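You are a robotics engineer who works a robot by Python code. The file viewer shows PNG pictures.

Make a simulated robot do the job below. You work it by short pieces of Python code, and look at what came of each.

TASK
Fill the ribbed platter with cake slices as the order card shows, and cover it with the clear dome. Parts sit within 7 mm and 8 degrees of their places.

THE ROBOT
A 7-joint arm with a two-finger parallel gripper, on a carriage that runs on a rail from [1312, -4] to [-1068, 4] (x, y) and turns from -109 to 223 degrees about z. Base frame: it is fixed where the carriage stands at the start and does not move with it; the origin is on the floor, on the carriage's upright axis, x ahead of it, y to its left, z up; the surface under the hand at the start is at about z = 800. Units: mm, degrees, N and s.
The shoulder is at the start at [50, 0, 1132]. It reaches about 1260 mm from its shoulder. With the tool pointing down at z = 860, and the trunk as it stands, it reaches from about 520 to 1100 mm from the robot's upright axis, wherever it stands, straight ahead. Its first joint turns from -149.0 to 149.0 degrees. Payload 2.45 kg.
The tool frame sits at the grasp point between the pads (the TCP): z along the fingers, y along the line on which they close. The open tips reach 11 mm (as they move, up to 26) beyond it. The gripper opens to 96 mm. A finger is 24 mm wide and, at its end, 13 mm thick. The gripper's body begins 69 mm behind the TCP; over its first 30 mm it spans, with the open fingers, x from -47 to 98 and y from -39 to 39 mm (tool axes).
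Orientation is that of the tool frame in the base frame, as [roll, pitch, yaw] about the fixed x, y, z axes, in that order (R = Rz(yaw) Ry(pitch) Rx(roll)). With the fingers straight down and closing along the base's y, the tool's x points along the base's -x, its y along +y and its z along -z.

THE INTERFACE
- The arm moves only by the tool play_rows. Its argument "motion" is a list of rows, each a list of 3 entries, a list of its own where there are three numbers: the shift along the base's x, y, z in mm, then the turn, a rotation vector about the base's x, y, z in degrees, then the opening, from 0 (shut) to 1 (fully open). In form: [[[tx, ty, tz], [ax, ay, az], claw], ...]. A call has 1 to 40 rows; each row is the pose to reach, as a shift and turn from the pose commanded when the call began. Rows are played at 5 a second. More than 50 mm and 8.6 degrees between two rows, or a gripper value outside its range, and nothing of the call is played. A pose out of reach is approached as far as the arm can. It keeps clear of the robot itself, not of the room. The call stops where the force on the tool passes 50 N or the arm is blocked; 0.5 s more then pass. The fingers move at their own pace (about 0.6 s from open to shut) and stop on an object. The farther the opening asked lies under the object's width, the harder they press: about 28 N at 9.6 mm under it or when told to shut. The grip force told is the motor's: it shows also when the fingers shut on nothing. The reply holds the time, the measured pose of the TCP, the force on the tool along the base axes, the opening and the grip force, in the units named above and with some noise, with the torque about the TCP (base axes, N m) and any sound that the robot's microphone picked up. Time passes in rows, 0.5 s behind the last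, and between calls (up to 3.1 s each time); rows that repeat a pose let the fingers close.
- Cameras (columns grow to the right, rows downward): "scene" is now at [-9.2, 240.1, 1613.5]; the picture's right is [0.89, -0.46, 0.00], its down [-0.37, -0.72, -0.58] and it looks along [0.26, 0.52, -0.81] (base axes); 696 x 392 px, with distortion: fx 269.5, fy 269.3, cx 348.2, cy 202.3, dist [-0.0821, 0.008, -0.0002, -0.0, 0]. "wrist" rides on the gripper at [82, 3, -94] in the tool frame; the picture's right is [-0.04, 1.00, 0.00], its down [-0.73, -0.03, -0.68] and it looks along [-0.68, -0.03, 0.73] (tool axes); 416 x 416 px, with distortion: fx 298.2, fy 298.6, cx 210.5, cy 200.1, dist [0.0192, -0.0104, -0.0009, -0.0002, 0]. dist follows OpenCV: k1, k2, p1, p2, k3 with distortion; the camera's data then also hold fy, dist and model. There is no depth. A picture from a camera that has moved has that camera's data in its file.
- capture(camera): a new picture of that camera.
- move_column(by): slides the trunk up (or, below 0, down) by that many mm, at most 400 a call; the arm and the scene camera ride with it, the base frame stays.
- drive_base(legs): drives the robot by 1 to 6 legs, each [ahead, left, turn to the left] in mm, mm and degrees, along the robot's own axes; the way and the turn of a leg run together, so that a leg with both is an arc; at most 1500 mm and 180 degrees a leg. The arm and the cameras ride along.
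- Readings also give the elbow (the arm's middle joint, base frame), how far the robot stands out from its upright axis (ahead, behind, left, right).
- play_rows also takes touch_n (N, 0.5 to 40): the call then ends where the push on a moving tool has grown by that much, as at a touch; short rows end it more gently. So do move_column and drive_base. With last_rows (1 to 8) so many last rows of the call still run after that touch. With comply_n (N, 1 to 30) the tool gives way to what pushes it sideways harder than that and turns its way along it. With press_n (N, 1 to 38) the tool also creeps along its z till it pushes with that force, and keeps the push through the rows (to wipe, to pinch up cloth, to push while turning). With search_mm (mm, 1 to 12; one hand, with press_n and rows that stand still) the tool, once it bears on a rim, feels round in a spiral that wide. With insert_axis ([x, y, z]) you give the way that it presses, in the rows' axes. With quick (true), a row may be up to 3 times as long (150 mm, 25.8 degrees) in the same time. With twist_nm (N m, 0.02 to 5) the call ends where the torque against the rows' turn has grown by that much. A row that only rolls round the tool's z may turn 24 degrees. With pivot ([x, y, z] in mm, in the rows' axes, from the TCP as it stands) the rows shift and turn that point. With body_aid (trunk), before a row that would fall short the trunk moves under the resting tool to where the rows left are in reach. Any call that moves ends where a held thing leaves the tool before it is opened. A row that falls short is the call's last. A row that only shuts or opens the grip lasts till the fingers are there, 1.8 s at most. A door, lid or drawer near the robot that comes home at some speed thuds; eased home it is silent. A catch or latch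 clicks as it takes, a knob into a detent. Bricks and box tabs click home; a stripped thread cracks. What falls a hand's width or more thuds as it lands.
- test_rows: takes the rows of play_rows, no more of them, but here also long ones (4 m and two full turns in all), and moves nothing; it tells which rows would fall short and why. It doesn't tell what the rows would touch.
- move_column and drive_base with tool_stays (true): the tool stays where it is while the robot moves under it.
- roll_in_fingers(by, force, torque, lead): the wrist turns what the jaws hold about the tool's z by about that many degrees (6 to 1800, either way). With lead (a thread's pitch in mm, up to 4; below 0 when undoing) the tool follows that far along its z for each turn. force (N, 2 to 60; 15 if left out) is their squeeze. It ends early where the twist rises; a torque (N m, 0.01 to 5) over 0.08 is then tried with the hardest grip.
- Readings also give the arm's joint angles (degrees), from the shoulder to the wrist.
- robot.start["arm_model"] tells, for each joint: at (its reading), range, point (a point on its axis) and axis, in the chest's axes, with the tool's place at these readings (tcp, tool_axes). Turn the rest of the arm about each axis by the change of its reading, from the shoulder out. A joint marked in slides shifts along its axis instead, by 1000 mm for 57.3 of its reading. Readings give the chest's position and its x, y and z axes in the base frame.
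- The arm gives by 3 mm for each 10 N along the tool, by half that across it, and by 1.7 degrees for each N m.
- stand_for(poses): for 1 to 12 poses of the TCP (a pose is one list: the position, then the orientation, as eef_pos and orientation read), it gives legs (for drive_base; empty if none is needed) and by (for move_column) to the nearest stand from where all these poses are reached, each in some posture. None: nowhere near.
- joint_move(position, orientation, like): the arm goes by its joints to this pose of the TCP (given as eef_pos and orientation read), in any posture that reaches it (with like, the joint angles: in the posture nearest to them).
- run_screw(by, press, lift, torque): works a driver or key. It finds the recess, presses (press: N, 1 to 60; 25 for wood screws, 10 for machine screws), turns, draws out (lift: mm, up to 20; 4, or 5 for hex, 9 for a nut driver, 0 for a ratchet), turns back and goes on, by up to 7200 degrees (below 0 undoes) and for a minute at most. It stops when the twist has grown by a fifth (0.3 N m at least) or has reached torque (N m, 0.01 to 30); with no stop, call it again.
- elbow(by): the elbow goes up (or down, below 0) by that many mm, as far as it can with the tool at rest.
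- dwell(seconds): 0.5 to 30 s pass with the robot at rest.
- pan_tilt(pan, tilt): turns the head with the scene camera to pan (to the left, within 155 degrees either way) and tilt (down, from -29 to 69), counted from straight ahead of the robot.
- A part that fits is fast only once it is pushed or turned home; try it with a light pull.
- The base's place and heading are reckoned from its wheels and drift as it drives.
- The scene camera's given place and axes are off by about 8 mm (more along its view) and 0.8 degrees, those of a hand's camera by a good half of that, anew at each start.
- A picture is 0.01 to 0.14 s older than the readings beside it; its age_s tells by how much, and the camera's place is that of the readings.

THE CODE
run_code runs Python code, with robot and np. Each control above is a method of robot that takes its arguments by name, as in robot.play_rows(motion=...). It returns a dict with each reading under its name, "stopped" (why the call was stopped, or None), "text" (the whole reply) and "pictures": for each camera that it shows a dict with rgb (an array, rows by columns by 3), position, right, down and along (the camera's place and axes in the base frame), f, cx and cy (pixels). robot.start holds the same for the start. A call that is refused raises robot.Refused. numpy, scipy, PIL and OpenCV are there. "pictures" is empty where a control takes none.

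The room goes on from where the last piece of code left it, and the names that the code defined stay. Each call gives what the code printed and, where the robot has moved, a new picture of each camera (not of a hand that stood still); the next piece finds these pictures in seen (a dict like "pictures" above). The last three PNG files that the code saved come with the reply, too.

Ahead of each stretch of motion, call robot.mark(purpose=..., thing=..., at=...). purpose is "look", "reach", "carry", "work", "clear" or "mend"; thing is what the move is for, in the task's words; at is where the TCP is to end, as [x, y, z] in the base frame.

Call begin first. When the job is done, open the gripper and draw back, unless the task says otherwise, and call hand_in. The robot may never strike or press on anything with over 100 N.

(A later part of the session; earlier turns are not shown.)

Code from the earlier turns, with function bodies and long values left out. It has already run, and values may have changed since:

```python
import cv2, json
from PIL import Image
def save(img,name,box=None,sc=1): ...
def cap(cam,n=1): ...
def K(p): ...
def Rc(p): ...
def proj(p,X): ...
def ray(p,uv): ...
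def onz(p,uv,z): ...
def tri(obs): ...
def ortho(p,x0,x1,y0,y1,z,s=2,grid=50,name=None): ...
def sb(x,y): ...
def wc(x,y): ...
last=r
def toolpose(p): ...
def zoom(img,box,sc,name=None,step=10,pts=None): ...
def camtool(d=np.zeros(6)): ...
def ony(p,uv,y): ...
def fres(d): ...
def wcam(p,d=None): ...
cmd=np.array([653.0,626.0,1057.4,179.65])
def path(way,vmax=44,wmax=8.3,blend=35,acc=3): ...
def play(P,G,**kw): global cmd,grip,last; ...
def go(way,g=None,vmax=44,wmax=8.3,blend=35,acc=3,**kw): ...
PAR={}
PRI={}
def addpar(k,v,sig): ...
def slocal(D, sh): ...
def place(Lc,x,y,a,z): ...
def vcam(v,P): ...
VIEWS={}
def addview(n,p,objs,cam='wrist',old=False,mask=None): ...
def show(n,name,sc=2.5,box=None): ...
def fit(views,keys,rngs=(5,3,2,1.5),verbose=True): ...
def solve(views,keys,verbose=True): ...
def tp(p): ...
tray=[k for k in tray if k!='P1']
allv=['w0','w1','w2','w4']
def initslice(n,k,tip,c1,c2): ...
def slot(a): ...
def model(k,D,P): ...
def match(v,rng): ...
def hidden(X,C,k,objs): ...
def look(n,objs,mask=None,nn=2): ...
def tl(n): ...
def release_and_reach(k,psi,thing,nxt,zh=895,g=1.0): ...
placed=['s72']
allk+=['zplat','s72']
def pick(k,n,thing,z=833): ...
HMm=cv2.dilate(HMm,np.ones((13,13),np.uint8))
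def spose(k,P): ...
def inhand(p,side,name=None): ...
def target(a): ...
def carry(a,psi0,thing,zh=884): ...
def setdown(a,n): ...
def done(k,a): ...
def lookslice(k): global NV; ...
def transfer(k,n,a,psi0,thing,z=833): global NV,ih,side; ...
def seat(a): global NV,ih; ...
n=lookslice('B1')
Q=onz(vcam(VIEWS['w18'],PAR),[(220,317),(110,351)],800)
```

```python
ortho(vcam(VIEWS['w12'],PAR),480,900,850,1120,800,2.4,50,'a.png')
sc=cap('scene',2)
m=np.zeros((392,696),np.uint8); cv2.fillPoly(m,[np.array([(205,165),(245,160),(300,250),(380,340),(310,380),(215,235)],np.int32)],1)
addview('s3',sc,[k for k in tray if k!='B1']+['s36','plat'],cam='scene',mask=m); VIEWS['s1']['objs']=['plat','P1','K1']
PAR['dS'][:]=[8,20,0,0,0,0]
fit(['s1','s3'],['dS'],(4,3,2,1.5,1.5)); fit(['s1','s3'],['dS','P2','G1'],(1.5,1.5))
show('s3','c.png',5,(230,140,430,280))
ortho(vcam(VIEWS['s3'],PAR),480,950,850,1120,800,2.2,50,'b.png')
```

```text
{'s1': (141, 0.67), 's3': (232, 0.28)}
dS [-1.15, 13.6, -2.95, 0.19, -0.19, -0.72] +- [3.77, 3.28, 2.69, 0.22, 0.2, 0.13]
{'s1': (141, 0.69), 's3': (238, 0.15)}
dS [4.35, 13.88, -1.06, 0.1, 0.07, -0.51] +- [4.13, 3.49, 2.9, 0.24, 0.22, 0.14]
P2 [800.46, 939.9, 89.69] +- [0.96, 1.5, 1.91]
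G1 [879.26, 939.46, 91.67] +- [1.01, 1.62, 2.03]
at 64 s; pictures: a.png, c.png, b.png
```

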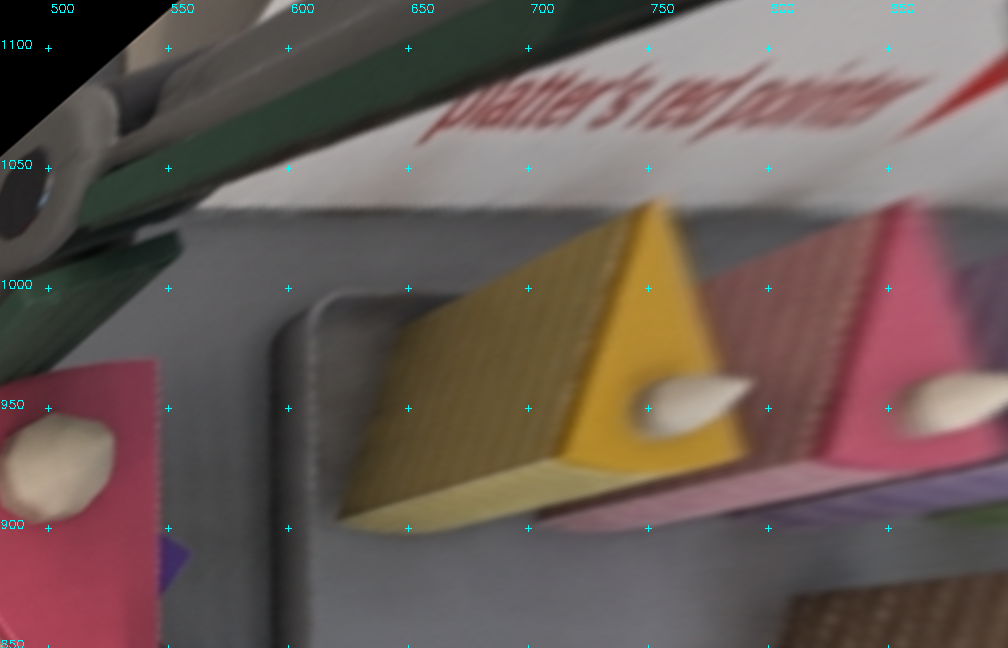

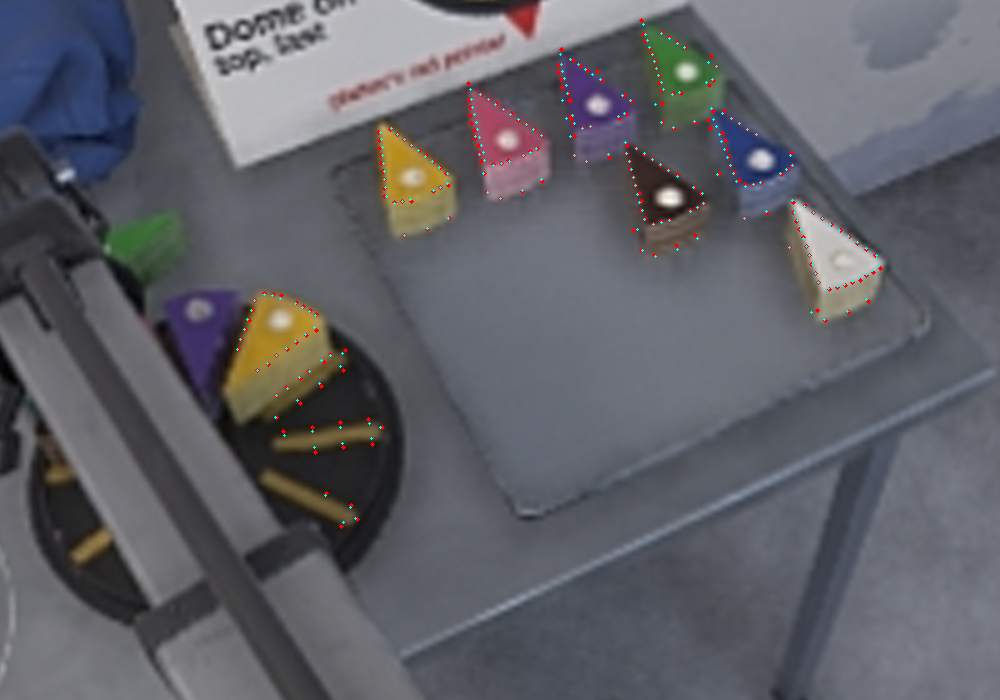

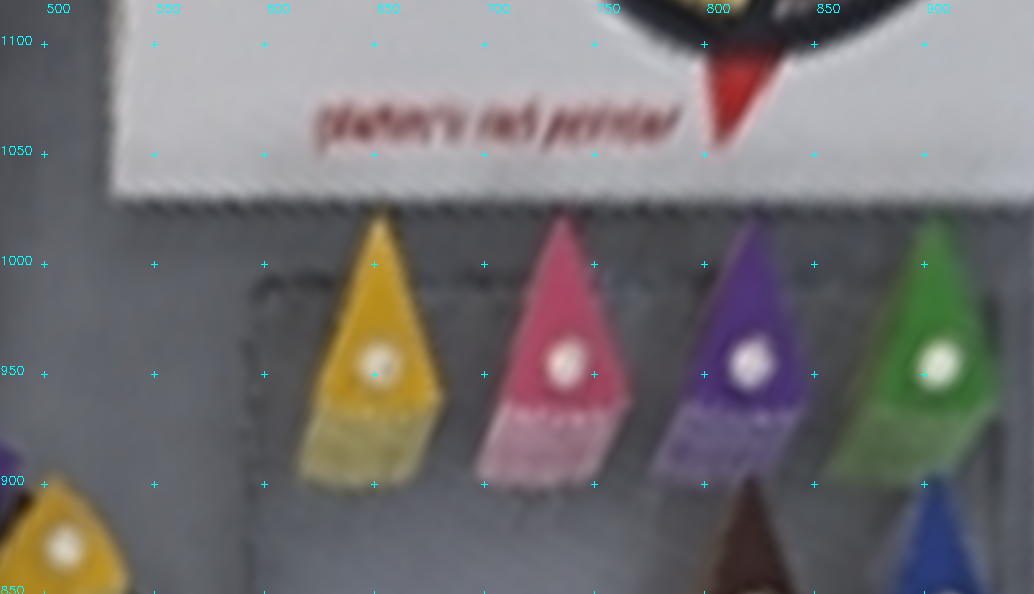

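```python
done('B1',144); allk.append('s144')
for k in('P2','G1'): PRI[k]=(PAR[k].copy(),np.array([4,4,4.]))
release_and_reach('K2',PAR['K2'][2]+90,"brown cake slice","pink cake slice",zh=886)
n=lookslice('K2')
```

```text
1 rows; cmd [375.5 816.3 841.9 233.4] pos [374.8, 817.2, 842.3] [179.8, 0.1, -126.5] F [0.9, -0.6, 0.1] M [-0.01, 0.03, 0.03] w 95.8 0.1 j7 45.2  
['mean force: [-0.26, 0.15, 0.31]', "joints allow a turn about the tool's z of: [120.0, -210.0]"]
13 rows; cmd [720.5 938.1 886.  182.3] pos [718.5, 938.8, 885.8] [-179.8, -0.1, -177.6] F [0.0, 0.2, -0.2] M [0.03, -0.01, 0.01] w 95.8 0.1 j7 74.5  
["joints allow a turn about the tool's z of: [90.0, -240.0]"]
w20 ([722.1, 938.2, 886.5], [-179.67, -0.03, -177.6])
K2 was [720.5 938.1  92.3] now [720.6 938.4  91.6] points 28 tool [720.5 937.8 885.7] plat [430.1 774.9  -0.2] dW [1.66, 1.38, 8.62, 0.19, 0.28, 0.02]
at 68 s; pictures: scene, wrist, a.png
```

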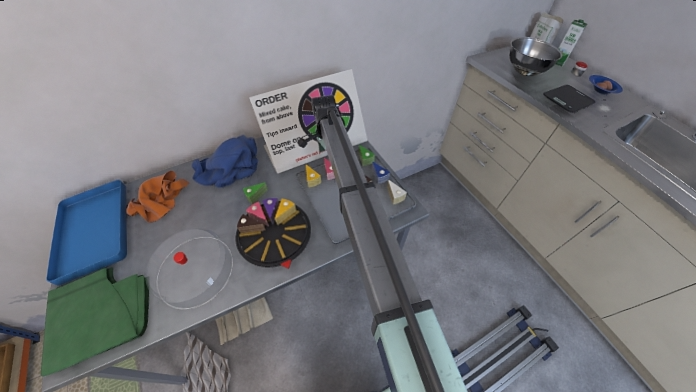

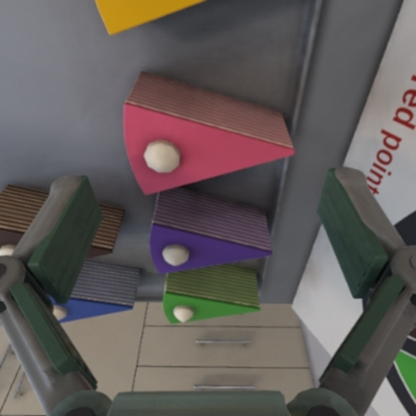

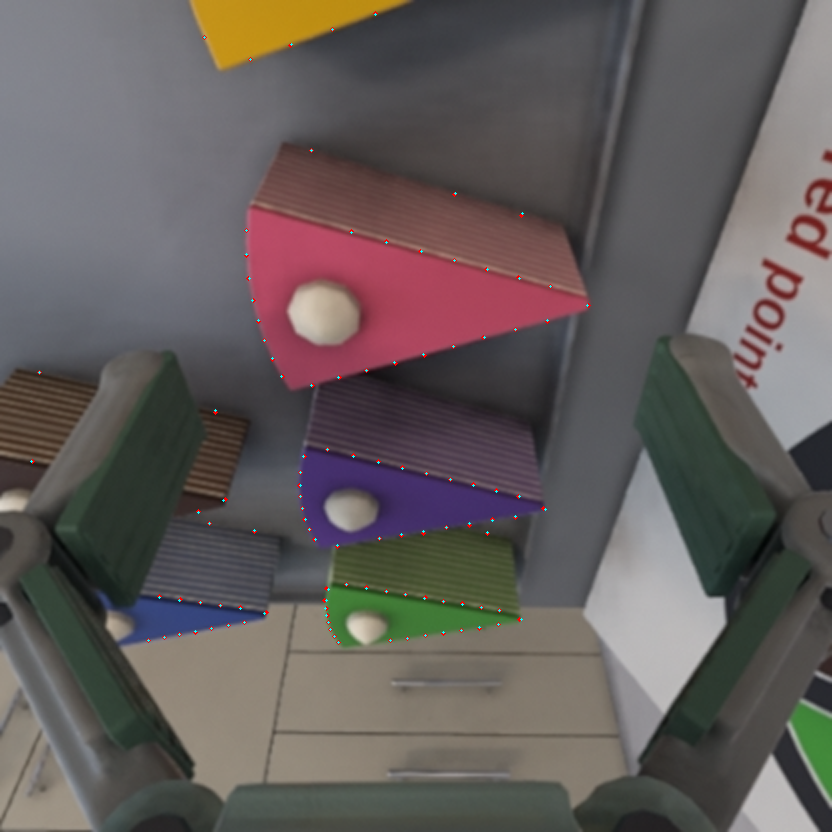

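```python
transfer('K2',n,0,270,"pink cake slice")
```

```text
4 rows; cmd [720.7 938.7 833.  181.6] pos [719.3, 939.8, 833.9] [-179.9, 0.1, -178.5] F [-0.2, -0.7, 0.0] M [-0.01, -0.04, 0.0] w 95.8 0.0 j7 75.4  
["joints allow a turn about the tool's z of: [90.0, -240.0]"]
1 rows; cmd [720.7 938.7 833.  181.6] pos [719.3, 939.7, 834.1] [-179.9, 0.1, -178.5] F [0.2, -0.1, 0.6] M [-0.03, -0.02, -0.01] w 83.9 15.2 j7 75.4  
['mean force: [-0.15, -0.27, 0.21]', "joints allow a turn about the tool's z of: [90.0, -240.0]"]
in hand [-1.17, 0.47, 89.79, 12.55] 28
16 rows; cmd [499.1 775.8 884.  270. ] pos [498.8, 777.0, 884.1] [-179.9, 0.0, -90.1] F [0.2, 0.1, -1.3] M [0.03, 0.01, -0.02] w 83.9 15.3 j7 0.2  
["joints allow a turn about the tool's z of: [170.0, -170.0]"]
w21 ([499.4, 776.5, 884.3], [-179.81, -0.12, -90.09])
in hand [-1.01, 0.42, 89.7, 12.25] 30
{'w21': (34, 0.17)}
ew21 [-0.13, -0.6, -0.23, -0.0, 0.0, 0.0] +- [0.17, 0.18, 0.32, 0.07, 0.07, 0.05]
tool [499.  775.8 883.9] target (array([499.1, 775.7]), np.float64(270.07115411407756)) {'s144': 9, 'plat': 25}
8 rows; cmd [499.2 775.7 837.  270.1] pos [498.1, 777.2, 841.7] [-180.0, 0.0, -90.2] F [-0.1, -0.8, 0.6] M [0.03, 0.05, 0.02] w 83.9 15.2 j7 0.2 STOP stopped in row 8: the force on the tool changed by as much as was asked; the commanded pose now lies on the row's line, as far along as the tool got
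["joints allow a turn about the tool's z of: [170.0, -170.0]", "stopped in row 8: the force on the tool changed by as much as was asked; the commanded pose now lies on the row's line, as far along as the tool got"]
w22 ([499.8, 774.8, 841.5], [-179.88, 0.04, -90.04])
tool [498.6 775.9 841.6] target (array([499.1, 775.7]), np.float64(270.07115411407756)) [499.2 775.7 841.1 270.1]
in hand [-1.23, 0.63, 89.85, 12.52] 29
at 78 s; pictures: scene, wrist, b.png, a.png
```

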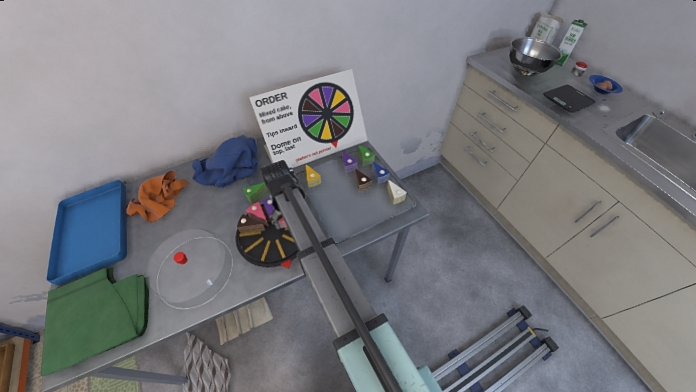

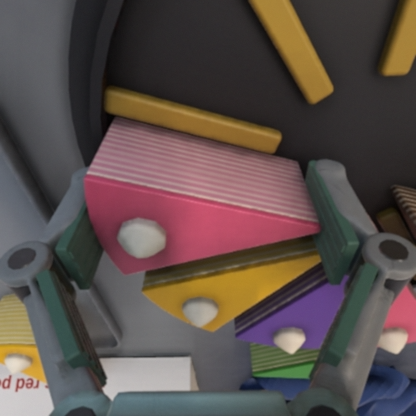

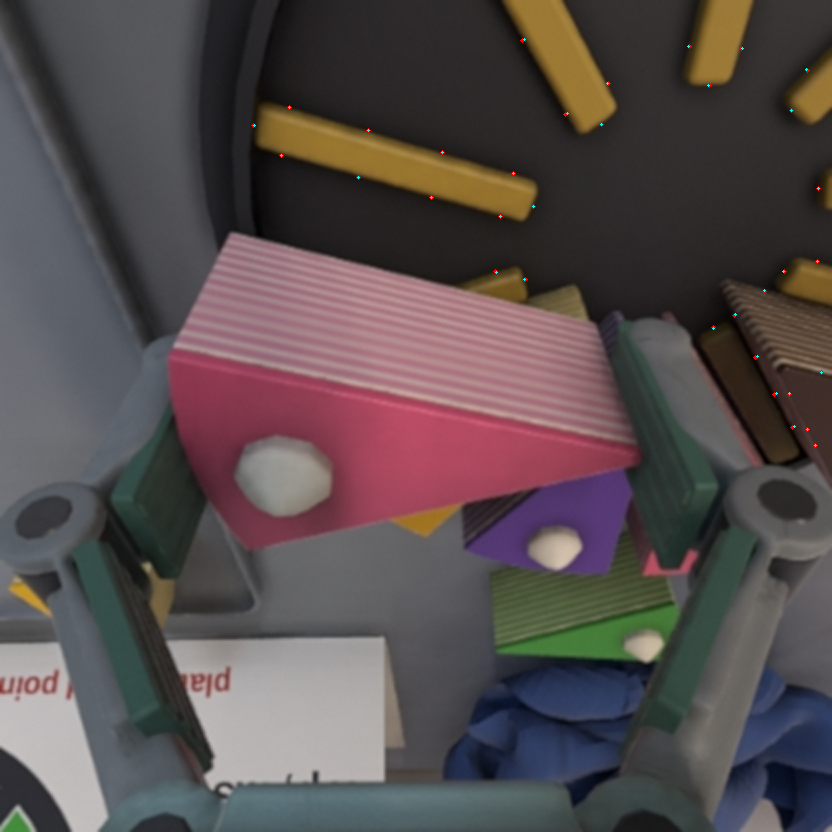

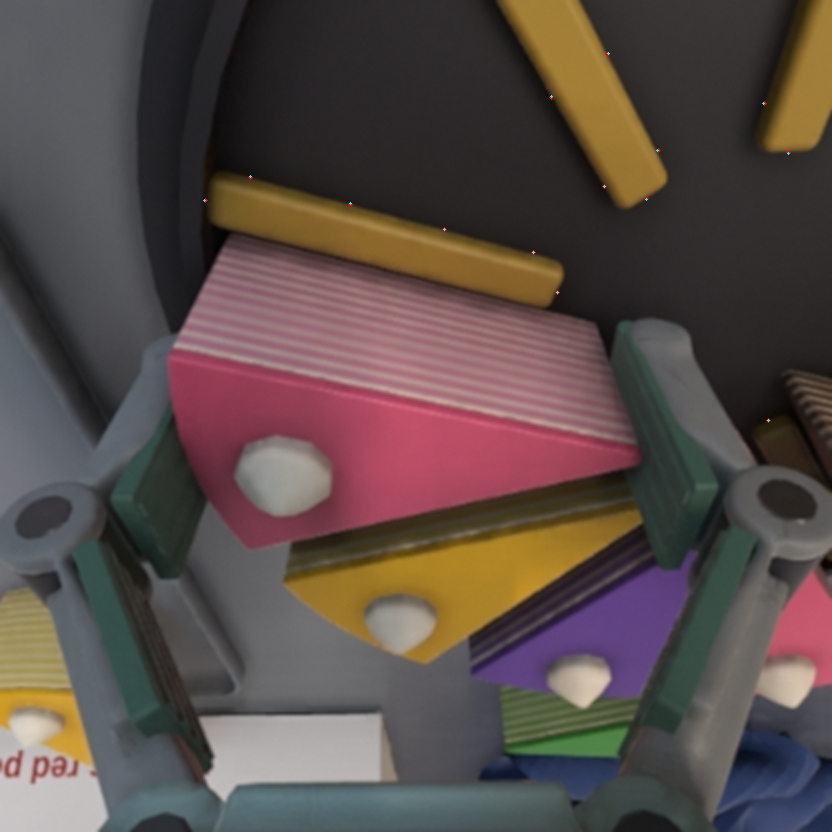

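```python
done('K2',0); allk.append('s0')
release_and_reach('P2',PAR['P2'][2]+270,"pink cake slice","purple cake slice",zh=886)
n=lookslice('P2')
sc=cap('scene',3); addview('s4',sc,[],cam='scene')
ortho(vcam(VIEWS['s4'],PAR),0,570,600,1030,801,2,50,'b.png')
a=ortho(vcam(VIEWS['w0'],PAR),120,360,620,900,801,2,50); b=ortho(vcam(VIEWS['w7'],PAR),20,360,620,900,801,2,50)
Image.fromarray(np.hstack([a,b])).save('c.png')
```

```text
1 rows; cmd [499.2 775.7 841.1 270.1] pos [498.1, 777.2, 841.7] [-180.0, 0.0, -90.2] F [-0.1, -0.3, -0.2] M [0.01, -0.04, 0.01] w 95.9 0.1 j7 0.2  
['mean force: [0.08, -0.07, -0.41]', "joints allow a turn about the tool's z of: [170.0, -170.0]"]
15 rows; cmd [800.5 939.6 886.  358.3] pos [798.1, 938.7, 886.1] [-180.0, 0.2, -1.8] F [-0.2, 0.2, -0.1] M [-0.03, 0.01, -0.01] w 95.9 0.1 j7 -105.9  
["joints allow a turn about the tool's z of: [270.0, -60.0]"]
w23 ([800.3, 939.7, 886.5], [-179.87, 0.25, -1.78])
P2 was [800.5 939.6  88.3] now [800.3 939.6  88.3] points 30 tool [799.9 939.1 885.8] plat [430.1 774.9  -0.2] dW [1.75, 1.37, 8.72, 0.18, 0.29, 0.02]
at 82 s; pictures: scene, wrist, a.png, b.png, c.png
```

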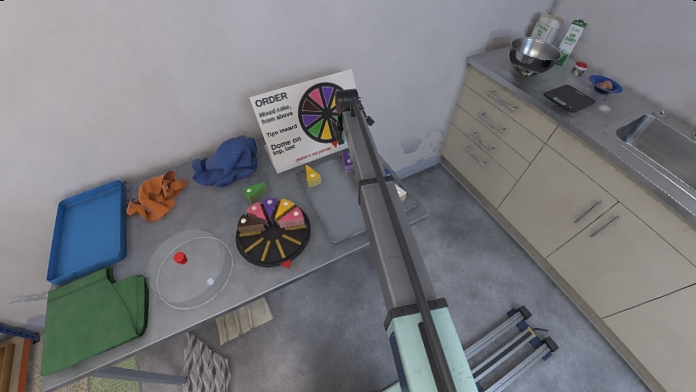

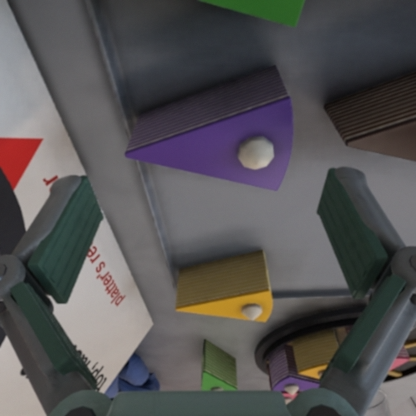

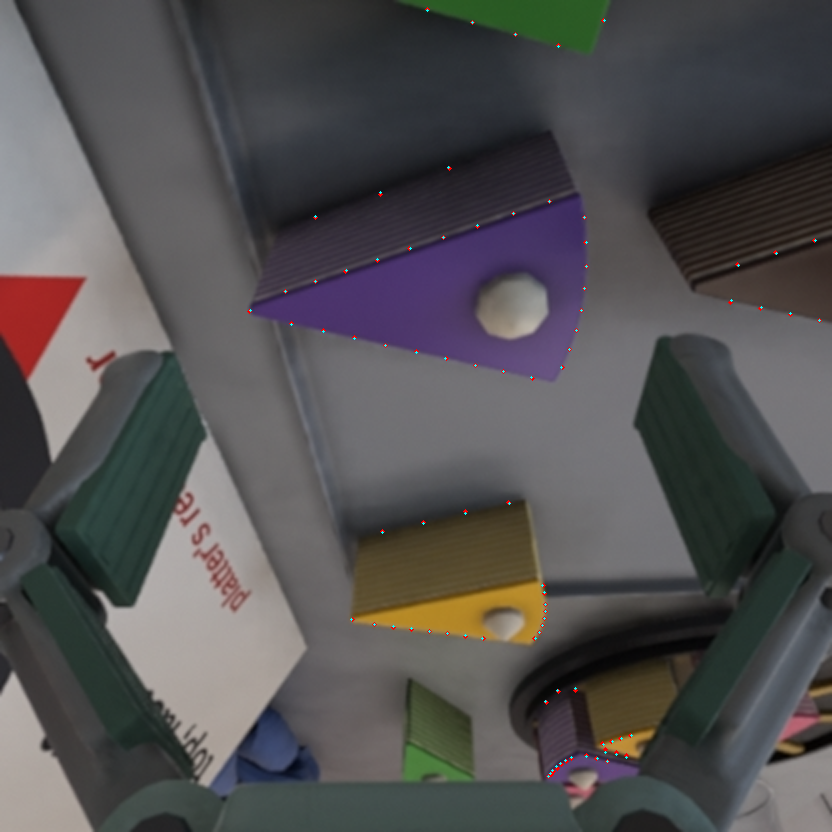

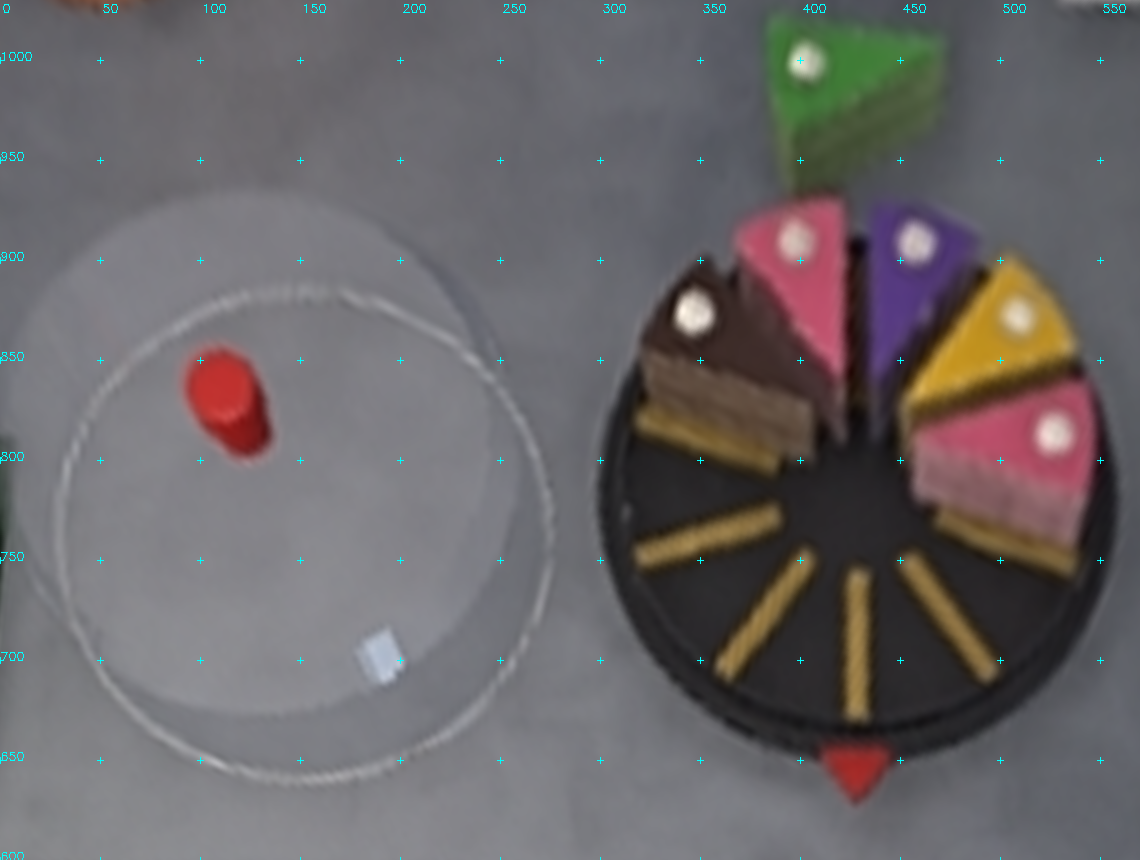

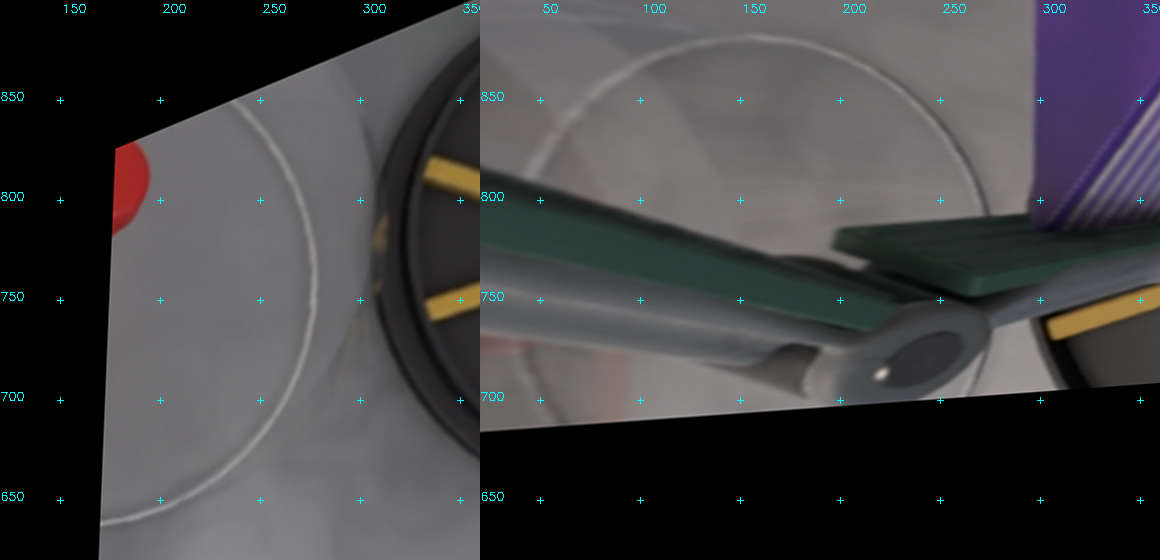

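```python
transfer('P2',n,180,270,"purple cake slice")
```

```text
4 rows; cmd [800.7 940.  833.  358.3] pos [800.3, 939.7, 833.6] [-180.0, 0.2, -1.9] F [-1.0, 0.6, 0.1] M [-0.02, -0.01, -0.02] w 95.9 0.1 j7 -105.8  
["joints allow a turn about the tool's z of: [270.0, -60.0]"]
1 rows; cmd [800.7 940.  833.  358.3] pos [800.2, 939.5, 833.9] [-179.9, 0.2, -1.9] F [-0.4, 0.2, 0.5] M [-0.01, 0.01, 0.0] w 84.1 15.7 j7 -105.8  
['mean force: [0.14, -0.22, 0.14]', "joints allow a turn about the tool's z of: [270.0, -60.0]"]
in hand [-0.38, -0.09, -89.94, 11.38] 28
16 rows; cmd [361.1 775.6 884.  269.7] pos [367.2, 776.9, 914.7] [179.9, 0.0, -88.7] F [0.3, -0.6, -1.0] M [0.0, -0.03, 0.01] w 84.1 15.3 j7 8.3  
["out of reach, approached as far as the arm can: row 14 (row 14: the arm would meet the robot's body; short by 6.0 mm and 1.0 degrees)", "joints allow a turn about the tool's z of: [160.0, -180.0]"]
w24 ([369.3, 777.7, 914.5], [179.92, -0.16, -88.74])
in hand [-0.4, -0.08, -89.98, 11.3] 30
{'w24': (5, 0.11)}
ew24 [-0.06, 0.13, 0.04, 0.0, 0.0, 0.01] +- [0.45, 0.47, 0.54, 0.07, 0.07, 0.07]
tool [365.8 776.8 904.4] target (array([361.1, 775.6]), np.float64(269.765833954049)) {'s36': 5}
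odd view
at 89 s; pictures: scene, wrist, b.png
```

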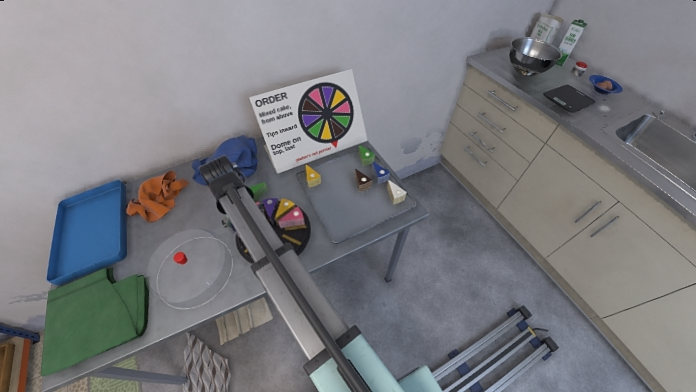

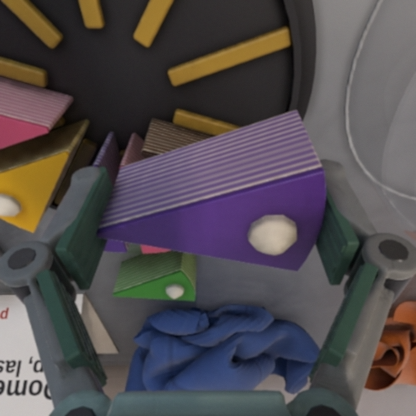

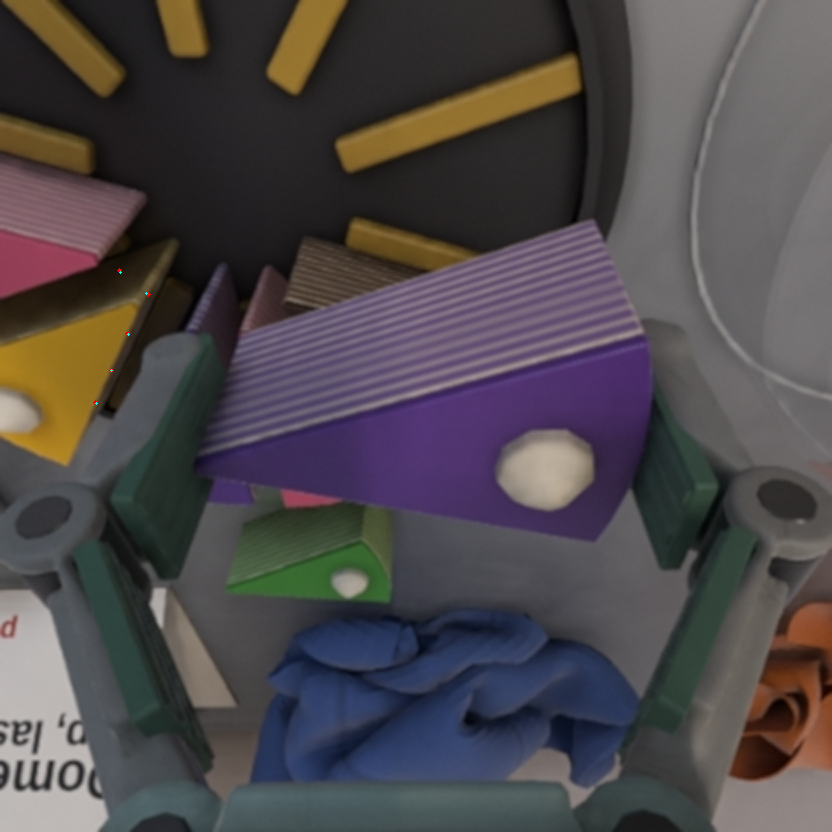

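```python
print(last['text'])
allv.remove('w24')
cur=np.array([368,777.2,914.6,271.3])
for t in ([361,775.6,884,269.7],[361,775.6,841,269.7],[374,734,841,306],[154,760,900,270]):
    d=np.array(t)-cur; print(t,robot.test_rows(motion=[[d[:3].tolist(),[0,0,float(d[3])],0.81]])['text'])
def ps(x,y,z,psi): return [x,y,z,180,0,(psi+180)%360-180]
poses=[ps(361,776,841,270),ps(361,776,920,270),ps(374,734,841,306),ps(374,734,922,306),ps(154,760,895,270),ps(154,760,990,270),ps(880,940,833,360),ps(880,940,915,360),ps(430,960,829,282),ps(486,734,841,414)]
print(robot.stand_for(poses=poses)['text'])
```

```text
time: 88.5
eef_pos: [367.2, 776.9, 914.7]
orientation: [179.9, 0.0, -88.7]
wrist_force: [0.3, -0.6, -1.0]
moment: [0.0, -0.03, 0.01]
grip_width: 84.1
grasp_force: 15.3
joint angles: [-99.9, 89.9, 9.5, 9.5, 0.1, -90.0, 8.3]
elbow: [386.0, 676.6, 1129.4]
out of reach, approached as far as the arm can: row 14 (row 14: the arm would meet the robot's body; short by 6.0 mm and 1.0 degrees)
joints allow a turn about the tool's z of: [160.0, -180.0]
trunk travel left (down, up): [-637.0, 73.0]
robot x, y, heading: [450.9, -4.0, -0.3]
stands out: [1072.0, 1728.0, 827.0, 218.0]
chest position: [450.1, -0.9, 1132.1]
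chest axes: [[1.0, -0.0058, -0.0001], [0.0058, 1.0, -0.0001], [0.0001, 0.0001, 1.0]]
head pan, tilt: [62.9, 54.5]
[361, 775.6, 884, 269.7] would fall short: row 1 (row 1: the arm would meet the robot's body; short by 13.0 mm and 1.0 degrees; no clear posture reaches the last pose from here; it does with the tool turned by [-15.0, 0.0, 0.0] degrees about the base axes; with body_aid the robot looks for a place from which the rows are in reach)
[361, 775.6, 841, 269.7] would fall short: row 1 (row 1: the arm would meet the robot's body; short by 28.0 mm and 1.0 degrees; no clear posture reaches the last pose from here; it does with the tool turned by [-15.0, 0.0, 0.0] degrees about the base axes; with body_aid the robot looks for a place from which the rows are in reach)
[374, 734, 841, 306] every row is in reach
[154, 760, 900, 270] would fall short: row 1 (row 1: the arm would meet the robot's body; short by 211.0 mm and 1.0 degrees; no clear posture reaches the last pose from here; with body_aid the robot looks for a place from which the rows are in reach)
legs: [[72.7, 0.4, 0.0], [0.0, 0.0, 30.0]]
by: 0.0
at 89 s; pictures: scene, wrist
```

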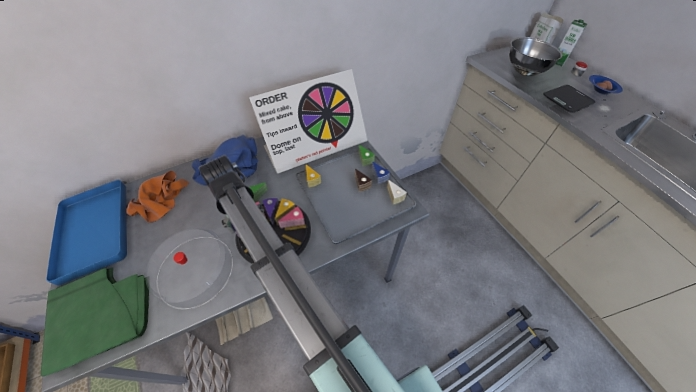

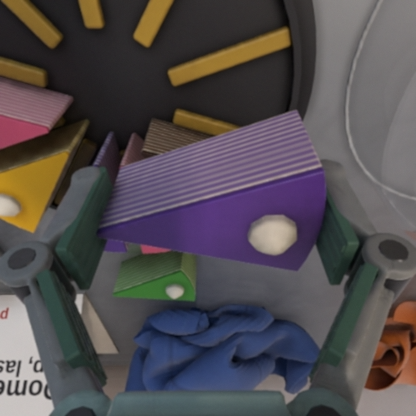

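```python
robot.mark(purpose="carry",thing="purple cake slice",at=[361,775.6,841])
r=robot.drive_base(legs=[[0,0,30]],tool_stays=True); last=r; print(r['text'])
p=cap('wrist',2); print(tp(p))
```

```text
time: 93.3
eef_pos: [364.7, 778.0, 914.2]
orientation: [-179.7, -0.2, -88.3]
wrist_force: [-0.1, -0.5, -0.5]
moment: [0.0, -0.01, -0.01]
grip_width: 84.1
grasp_force: 15.5
joint angles: [-69.8, 89.9, 8.8, 8.8, -0.3, -90.1, 8.1]
elbow: [381.1, 679.2, 1128.6]
trunk travel left (down, up): [-637.0, 73.0]
robot x, y, heading: [450.7, 0.7, 29.9]
stands out: [989.0, 1556.0, 972.0, 643.0]
chest position: [450.1, -0.9, 1132.1]
chest axes: [[0.8668, 0.4987, -0.0002], [-0.4987, 0.8668, 0.0], [0.0001, 0.0001, 1.0]]
head pan, tilt: [62.9, 54.5]
([367.0, 779.0, 914.3], [-179.59, -0.13, -88.29])
at 93 s; pictures: scene, wrist
```

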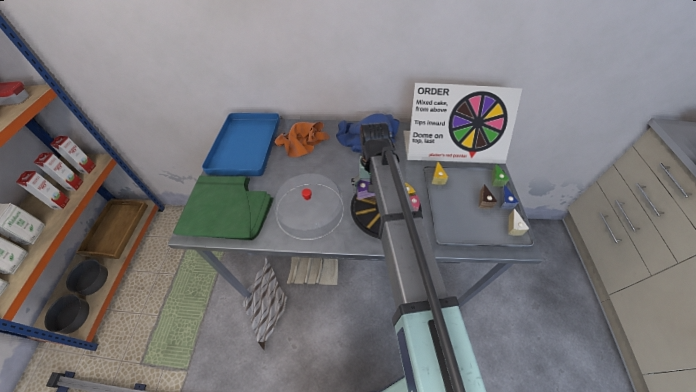

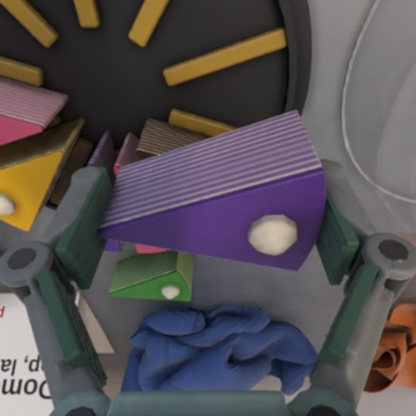

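```python
cmd[:]=[366,778.5,914.0,271.7]
v=look('w25',placed+['plat'],HMm); NV=25
PRI['ew25']=(np.zeros(6),np.array([5,3,1,.07,.07,.4]))
fit(['w25'],[],(6,4,3,2,1.5)); print(tl('w25')); show('w25','a.png',2)
v=VIEWS['w24']; v['T']=(v['T'][0],np.array([368.2,777.3,914.6])); PAR['ew24'][:]=0; PRI['ew24']=PRI['ew25']; fit(['w24'],[],(6,4,3,2,1.5)); print(tl('w24'))
for t in ([361,775.6,841,269.7],[374,734,841,306],[154,760,885,270],[880,940,833,361],[486,734,841,414]):
    d=np.array(t)-cmd; print(t,robot.test_rows(motion=[[d[:3].tolist(),[0,0,float(d[3])],0.81]])['text'])
```

```text
w25 ([367.0, 779.0, 914.3], [-179.59, -0.13, -88.29])
{'w25': (52, 0.24)}
ew25 [-0.84, -0.4, 1.12, 0.03, -0.01, -0.2] +- [0.22, 0.23, 0.42, 0.07, 0.07, 0.06]
[365.1 778.1 915.3]
{'w24': (55, 0.29)}
ew24 [0.58, 0.87, 1.04, 0.03, -0.01, -0.15] +- [0.21, 0.24, 0.44, 0.07, 0.07, 0.06]
[368.8 778.2 915.6]
[361, 775.6, 841, 269.7] every row is in reach
[374, 734, 841, 306] every row is in reach
[154, 760, 885, 270] every row is in reach
[880, 940, 833, 361] every row is in reach
[486, 734, 841, 414] every row is in reach
at 93 s; pictures: scene, wrist, a.png
```

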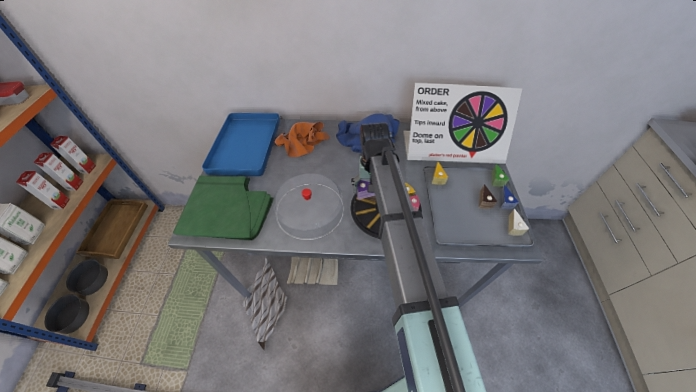

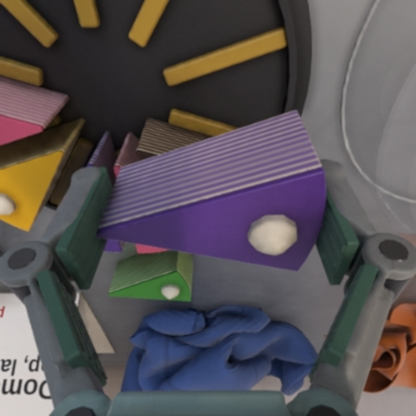

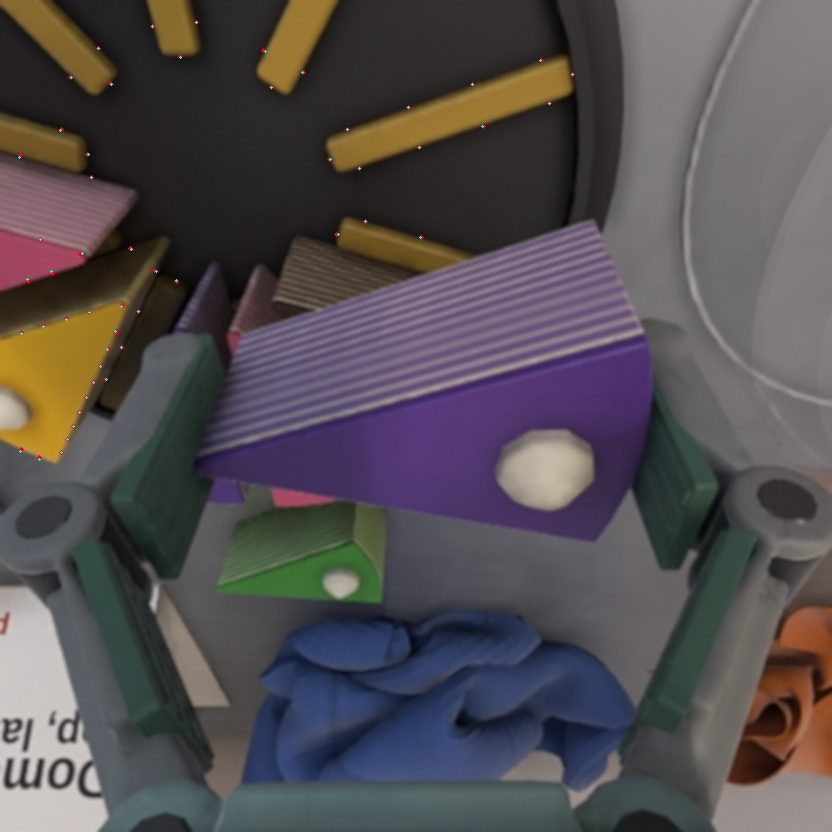

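```python
cmd[:]=[365.3,778.2,914.2,271.5]
(x,y),psi=target(180)
r=go([[x,y,884,psi]],vmax=20,acc=1)
print(r['eef_pos'],cmd)
if np.abs(np.array(r['eef_pos'])-cmd[:3]).max()<2.5 and abs((r['orientation'][2]-cmd[3]+180)%360-180)<0.7: seat(180)
```

```text
3 rows; cmd [361.1 775.6 884.  269.8] pos [359.6, 774.8, 884.9] [-179.6, -0.1, -89.9] F [0.3, 0.7, -0.9] M [-0.01, -0.03, 0.0] w 84.1 15.2 j7 10.0  
["joints allow a turn about the tool's z of: [160.0, -180.0]"]
[359.6, 774.8, 884.9] [361.1 775.6 884.  269.8]
w26 ([360.9, 775.4, 884.3], [-179.55, -0.17, -89.9])
in hand [-0.51, -0.19, -89.96, 11.51] 29
{'w26': (33, 0.24)}
ew26 [0.05, 0.52, 0.19, 0.03, 0.01, -0.03] +- [0.19, 0.19, 0.34, 0.07, 0.07, 0.05]
tool [360.6 775.8 884.6] target (array([361.1, 775.7]), np.float64(269.74794427665404)) {'s36': 11, 'plat': 22}
8 rows; cmd [361.5 775.5 837.  269.7] pos [359.4, 775.6, 841.9] [-179.7, 0.0, -89.9] F [-0.3, 0.2, 0.0] M [0.0, 0.04, 0.01] w 84.1 16.0 j7 9.9 STOP stopped in row 8: the force on the tool changed by as much as was asked; the commanded pose now lies on the row's line, as far along as the tool got
["joints allow a turn about the tool's z of: [160.0, -180.0]", "stopped in row 8: the force on the tool changed by as much as was asked; the commanded pose now lies on the row's line, as far along as the tool got"]
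w27 ([362.1, 775.8, 841.1], [-179.71, -0.14, -89.83])
tool [361.5 775.8 841.8] target (array([361.1, 775.7]), np.float64(269.74794427665404)) [361.5 775.5 841.  269.7]
in hand [-1.08, -0.55, -89.76, 12.17] 29
at 97 s; pictures: scene, wrist, b.png, a.png
```

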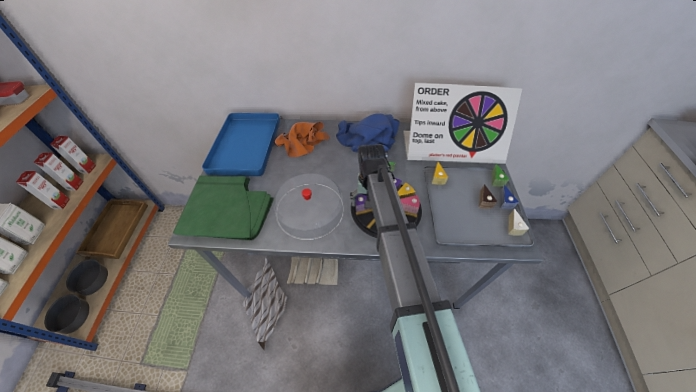

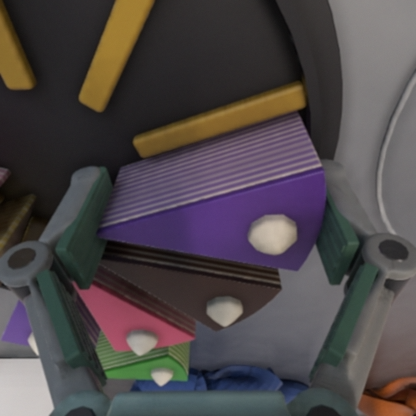

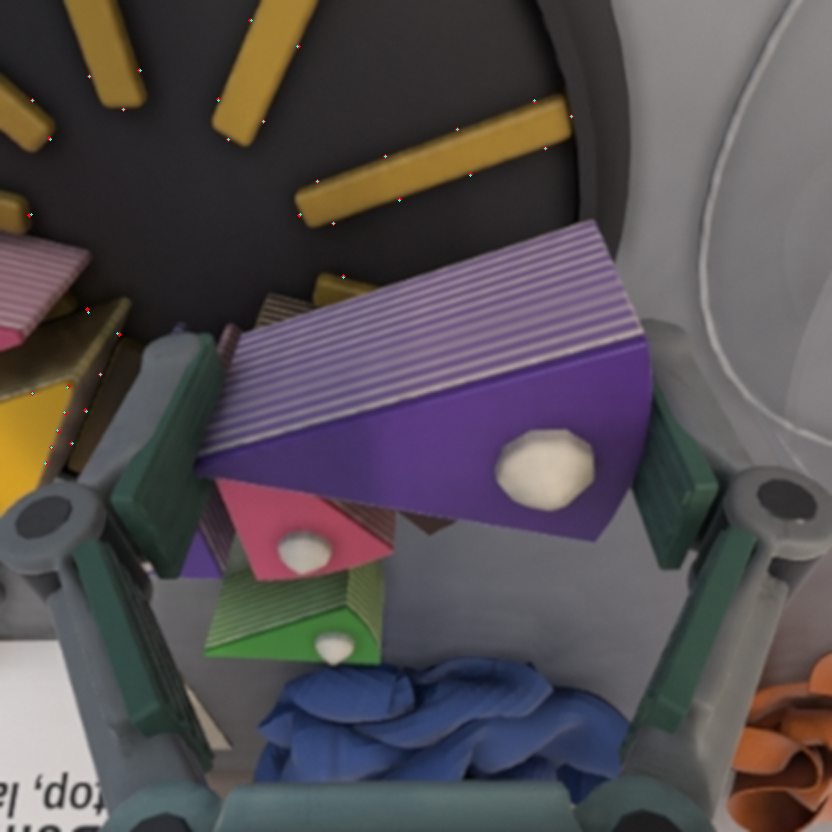

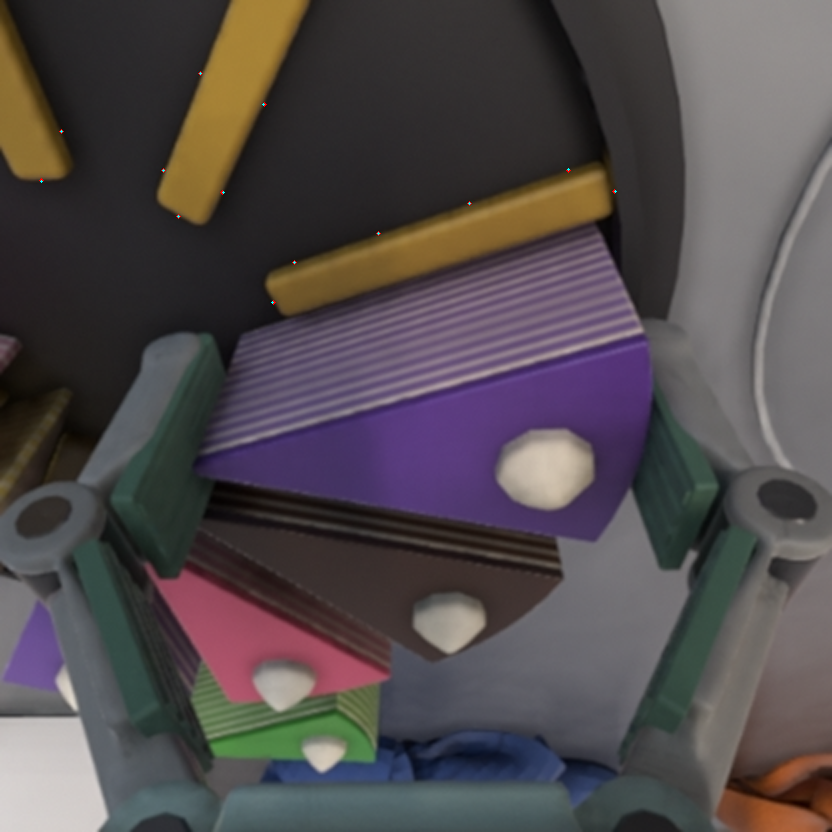

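```python
addpar('zG2',[841.5],[2]); addpar('G2',[430,962,12],[20,20,10])
initslice('w26','G2',(102.7,326.7),(172.7,303.7),(189.3,331.3))
VIEWS['w26']['objs']+=['G2']; tray.append('G2'); allk+=['G2','zG2']
assert np.hypot(*(PAR['G2'][:2]-[430,962]))<10
done('P2',180); allk.append('s180')
release_and_reach('G2',PAR['G2'][2]+270,"purple cake slice","green cake slice",zh=884)
n=lookslice('G2'); print(PAR['zG2'],PAR['ztray'],PAR['zplat'])
```

```text
G2 [429.5 961.7  11. ] len 82.33104913226201 width 53.91913382641518
1 rows; cmd [361.5 775.5 841.  269.7] pos [359.4, 775.6, 841.9] [-179.7, 0.0, -89.9] F [0.4, -0.3, 0.0] M [0.0, -0.02, -0.04] w 95.9 0.1 j7 9.9  
['mean force: [0.01, 0.16, 0.29]', "joints allow a turn about the tool's z of: [160.0, -180.0]"]
9 rows; cmd [429.5 961.7 884.  281. ] pos [428.4, 962.0, 884.6] [-179.7, -0.2, -79.0] F [0.4, -0.6, 0.6] M [-0.03, 0.0, -0.04] w 95.9 0.0 j7 -7.0  
["joints allow a turn about the tool's z of: [180.0, -160.0]"]
w28 ([429.9, 961.7, 885.0], [-179.57, -0.21, -78.94])
G2 was [429.5 961.7  11. ] now [429.1 962.6  10.8] points 31 tool [429.3 961.8 884.6] plat [430.1 774.9  -0.2] dW [1.74, 1.32, 8.35, 0.18, 0.29, -0.0]
[840.6] [845.3] [854.6]
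at 100 s; pictures: scene, wrist, a.png
```

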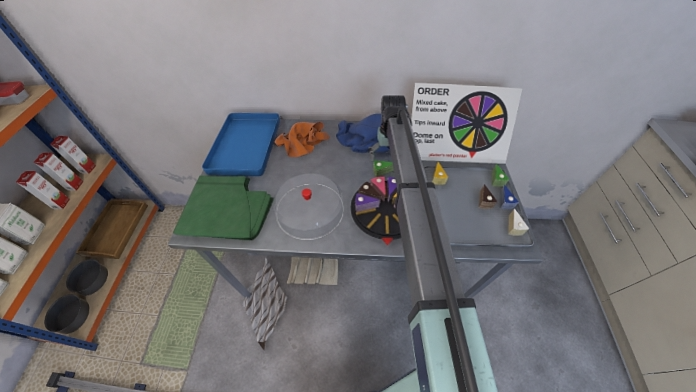

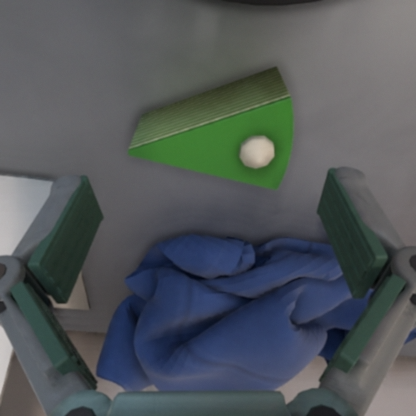

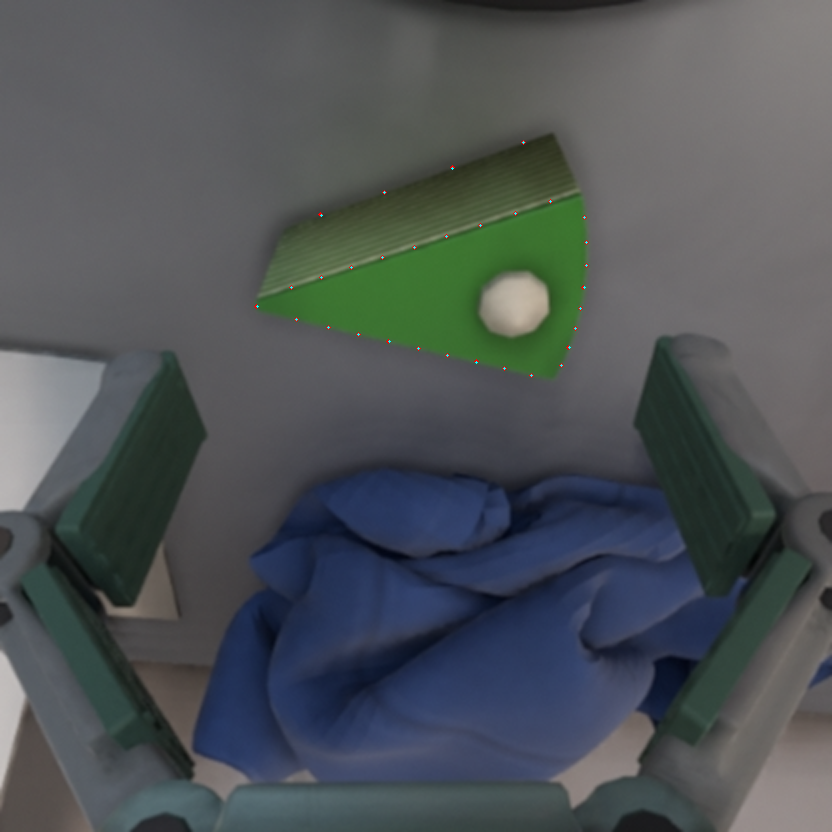

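```python
transfer('G2',n,216,306,"green cake slice",z=829)
```

```text
4 rows; cmd [429.3 962.5 829.  280.8] pos [428.8, 962.2, 829.1] [-179.7, -0.2, -79.1] F [-0.1, 0.1, -0.6] M [0.01, 0.0, 0.01] w 95.9 0.0 j7 -7.0  
["joints allow a turn about the tool's z of: [180.0, -160.0]"]
1 rows; cmd [429.3 962.5 829.  280.8] pos [428.8, 962.1, 829.0] [-179.7, -0.2, -79.1] F [0.5, -0.3, 0.5] M [0.0, 0.04, 0.01] w 84.0 15.6 j7 -7.0  
['mean force: [-0.09, -0.21, -0.21]', "joints allow a turn about the tool's z of: [180.0, -160.0]"]
in hand [-1.46, -0.59, -90.7, 11.87] 25
11 rows; cmd [373.3 735.7 884.  306.5] pos [372.3, 735.3, 884.4] [-179.7, -0.4, -53.4] F [-0.8, 0.7, -1.8] M [0.05, -0.04, 0.02] w 84.0 15.1 j7 -26.8  
["joints allow a turn about the tool's z of: [200.0, -140.0]"]
w29 ([373.9, 735.2, 884.6], [-179.59, -0.6, -53.42])
in hand [-1.4, -0.49, -90.36, 11.8] 29
{'w29': (27, 0.33)}
ew29 [0.41, 0.29, 0.22, 0.01, -0.0, 0.0] +- [0.13, 0.24, 0.37, 0.07, 0.07, 0.06]
tool [373.6 735.7 884.5] target (array([373.3, 735.6]), np.float64(306.15565080768727)) {'s72': 5, 'plat': 22}
8 rows; cmd [373.1 735.6 837.  306.2] pos [372.5, 735.9, 841.7] [-179.7, -0.4, -53.4] F [-0.9, -0.2, 1.1] M [0.02, 0.02, -0.01] w 84.0 15.4 j7 -26.8 STOP stopped in row 8: the force on the tool changed by as much as was asked; the commanded pose now lies on the row's line, as far along as the tool got
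["joints allow a turn about the tool's z of: [190.0, -140.0]", "stopped in row 8: the force on the tool changed by as much as was asked; the commanded pose now lies on the row's line, as far along as the tool got"]
w30 ([373.1, 736.3, 842.2], [-179.72, -0.56, -53.37])
tool [373.9 736.2 842.3] target (array([373.3, 735.6]), np.float64(306.15565080768727)) [373.1 735.6 841.5 306.2]
in hand [-1.78, -0.64, -90.43, 12.13] 29
at 110 s; pictures: scene, wrist, b.png, a.png
```

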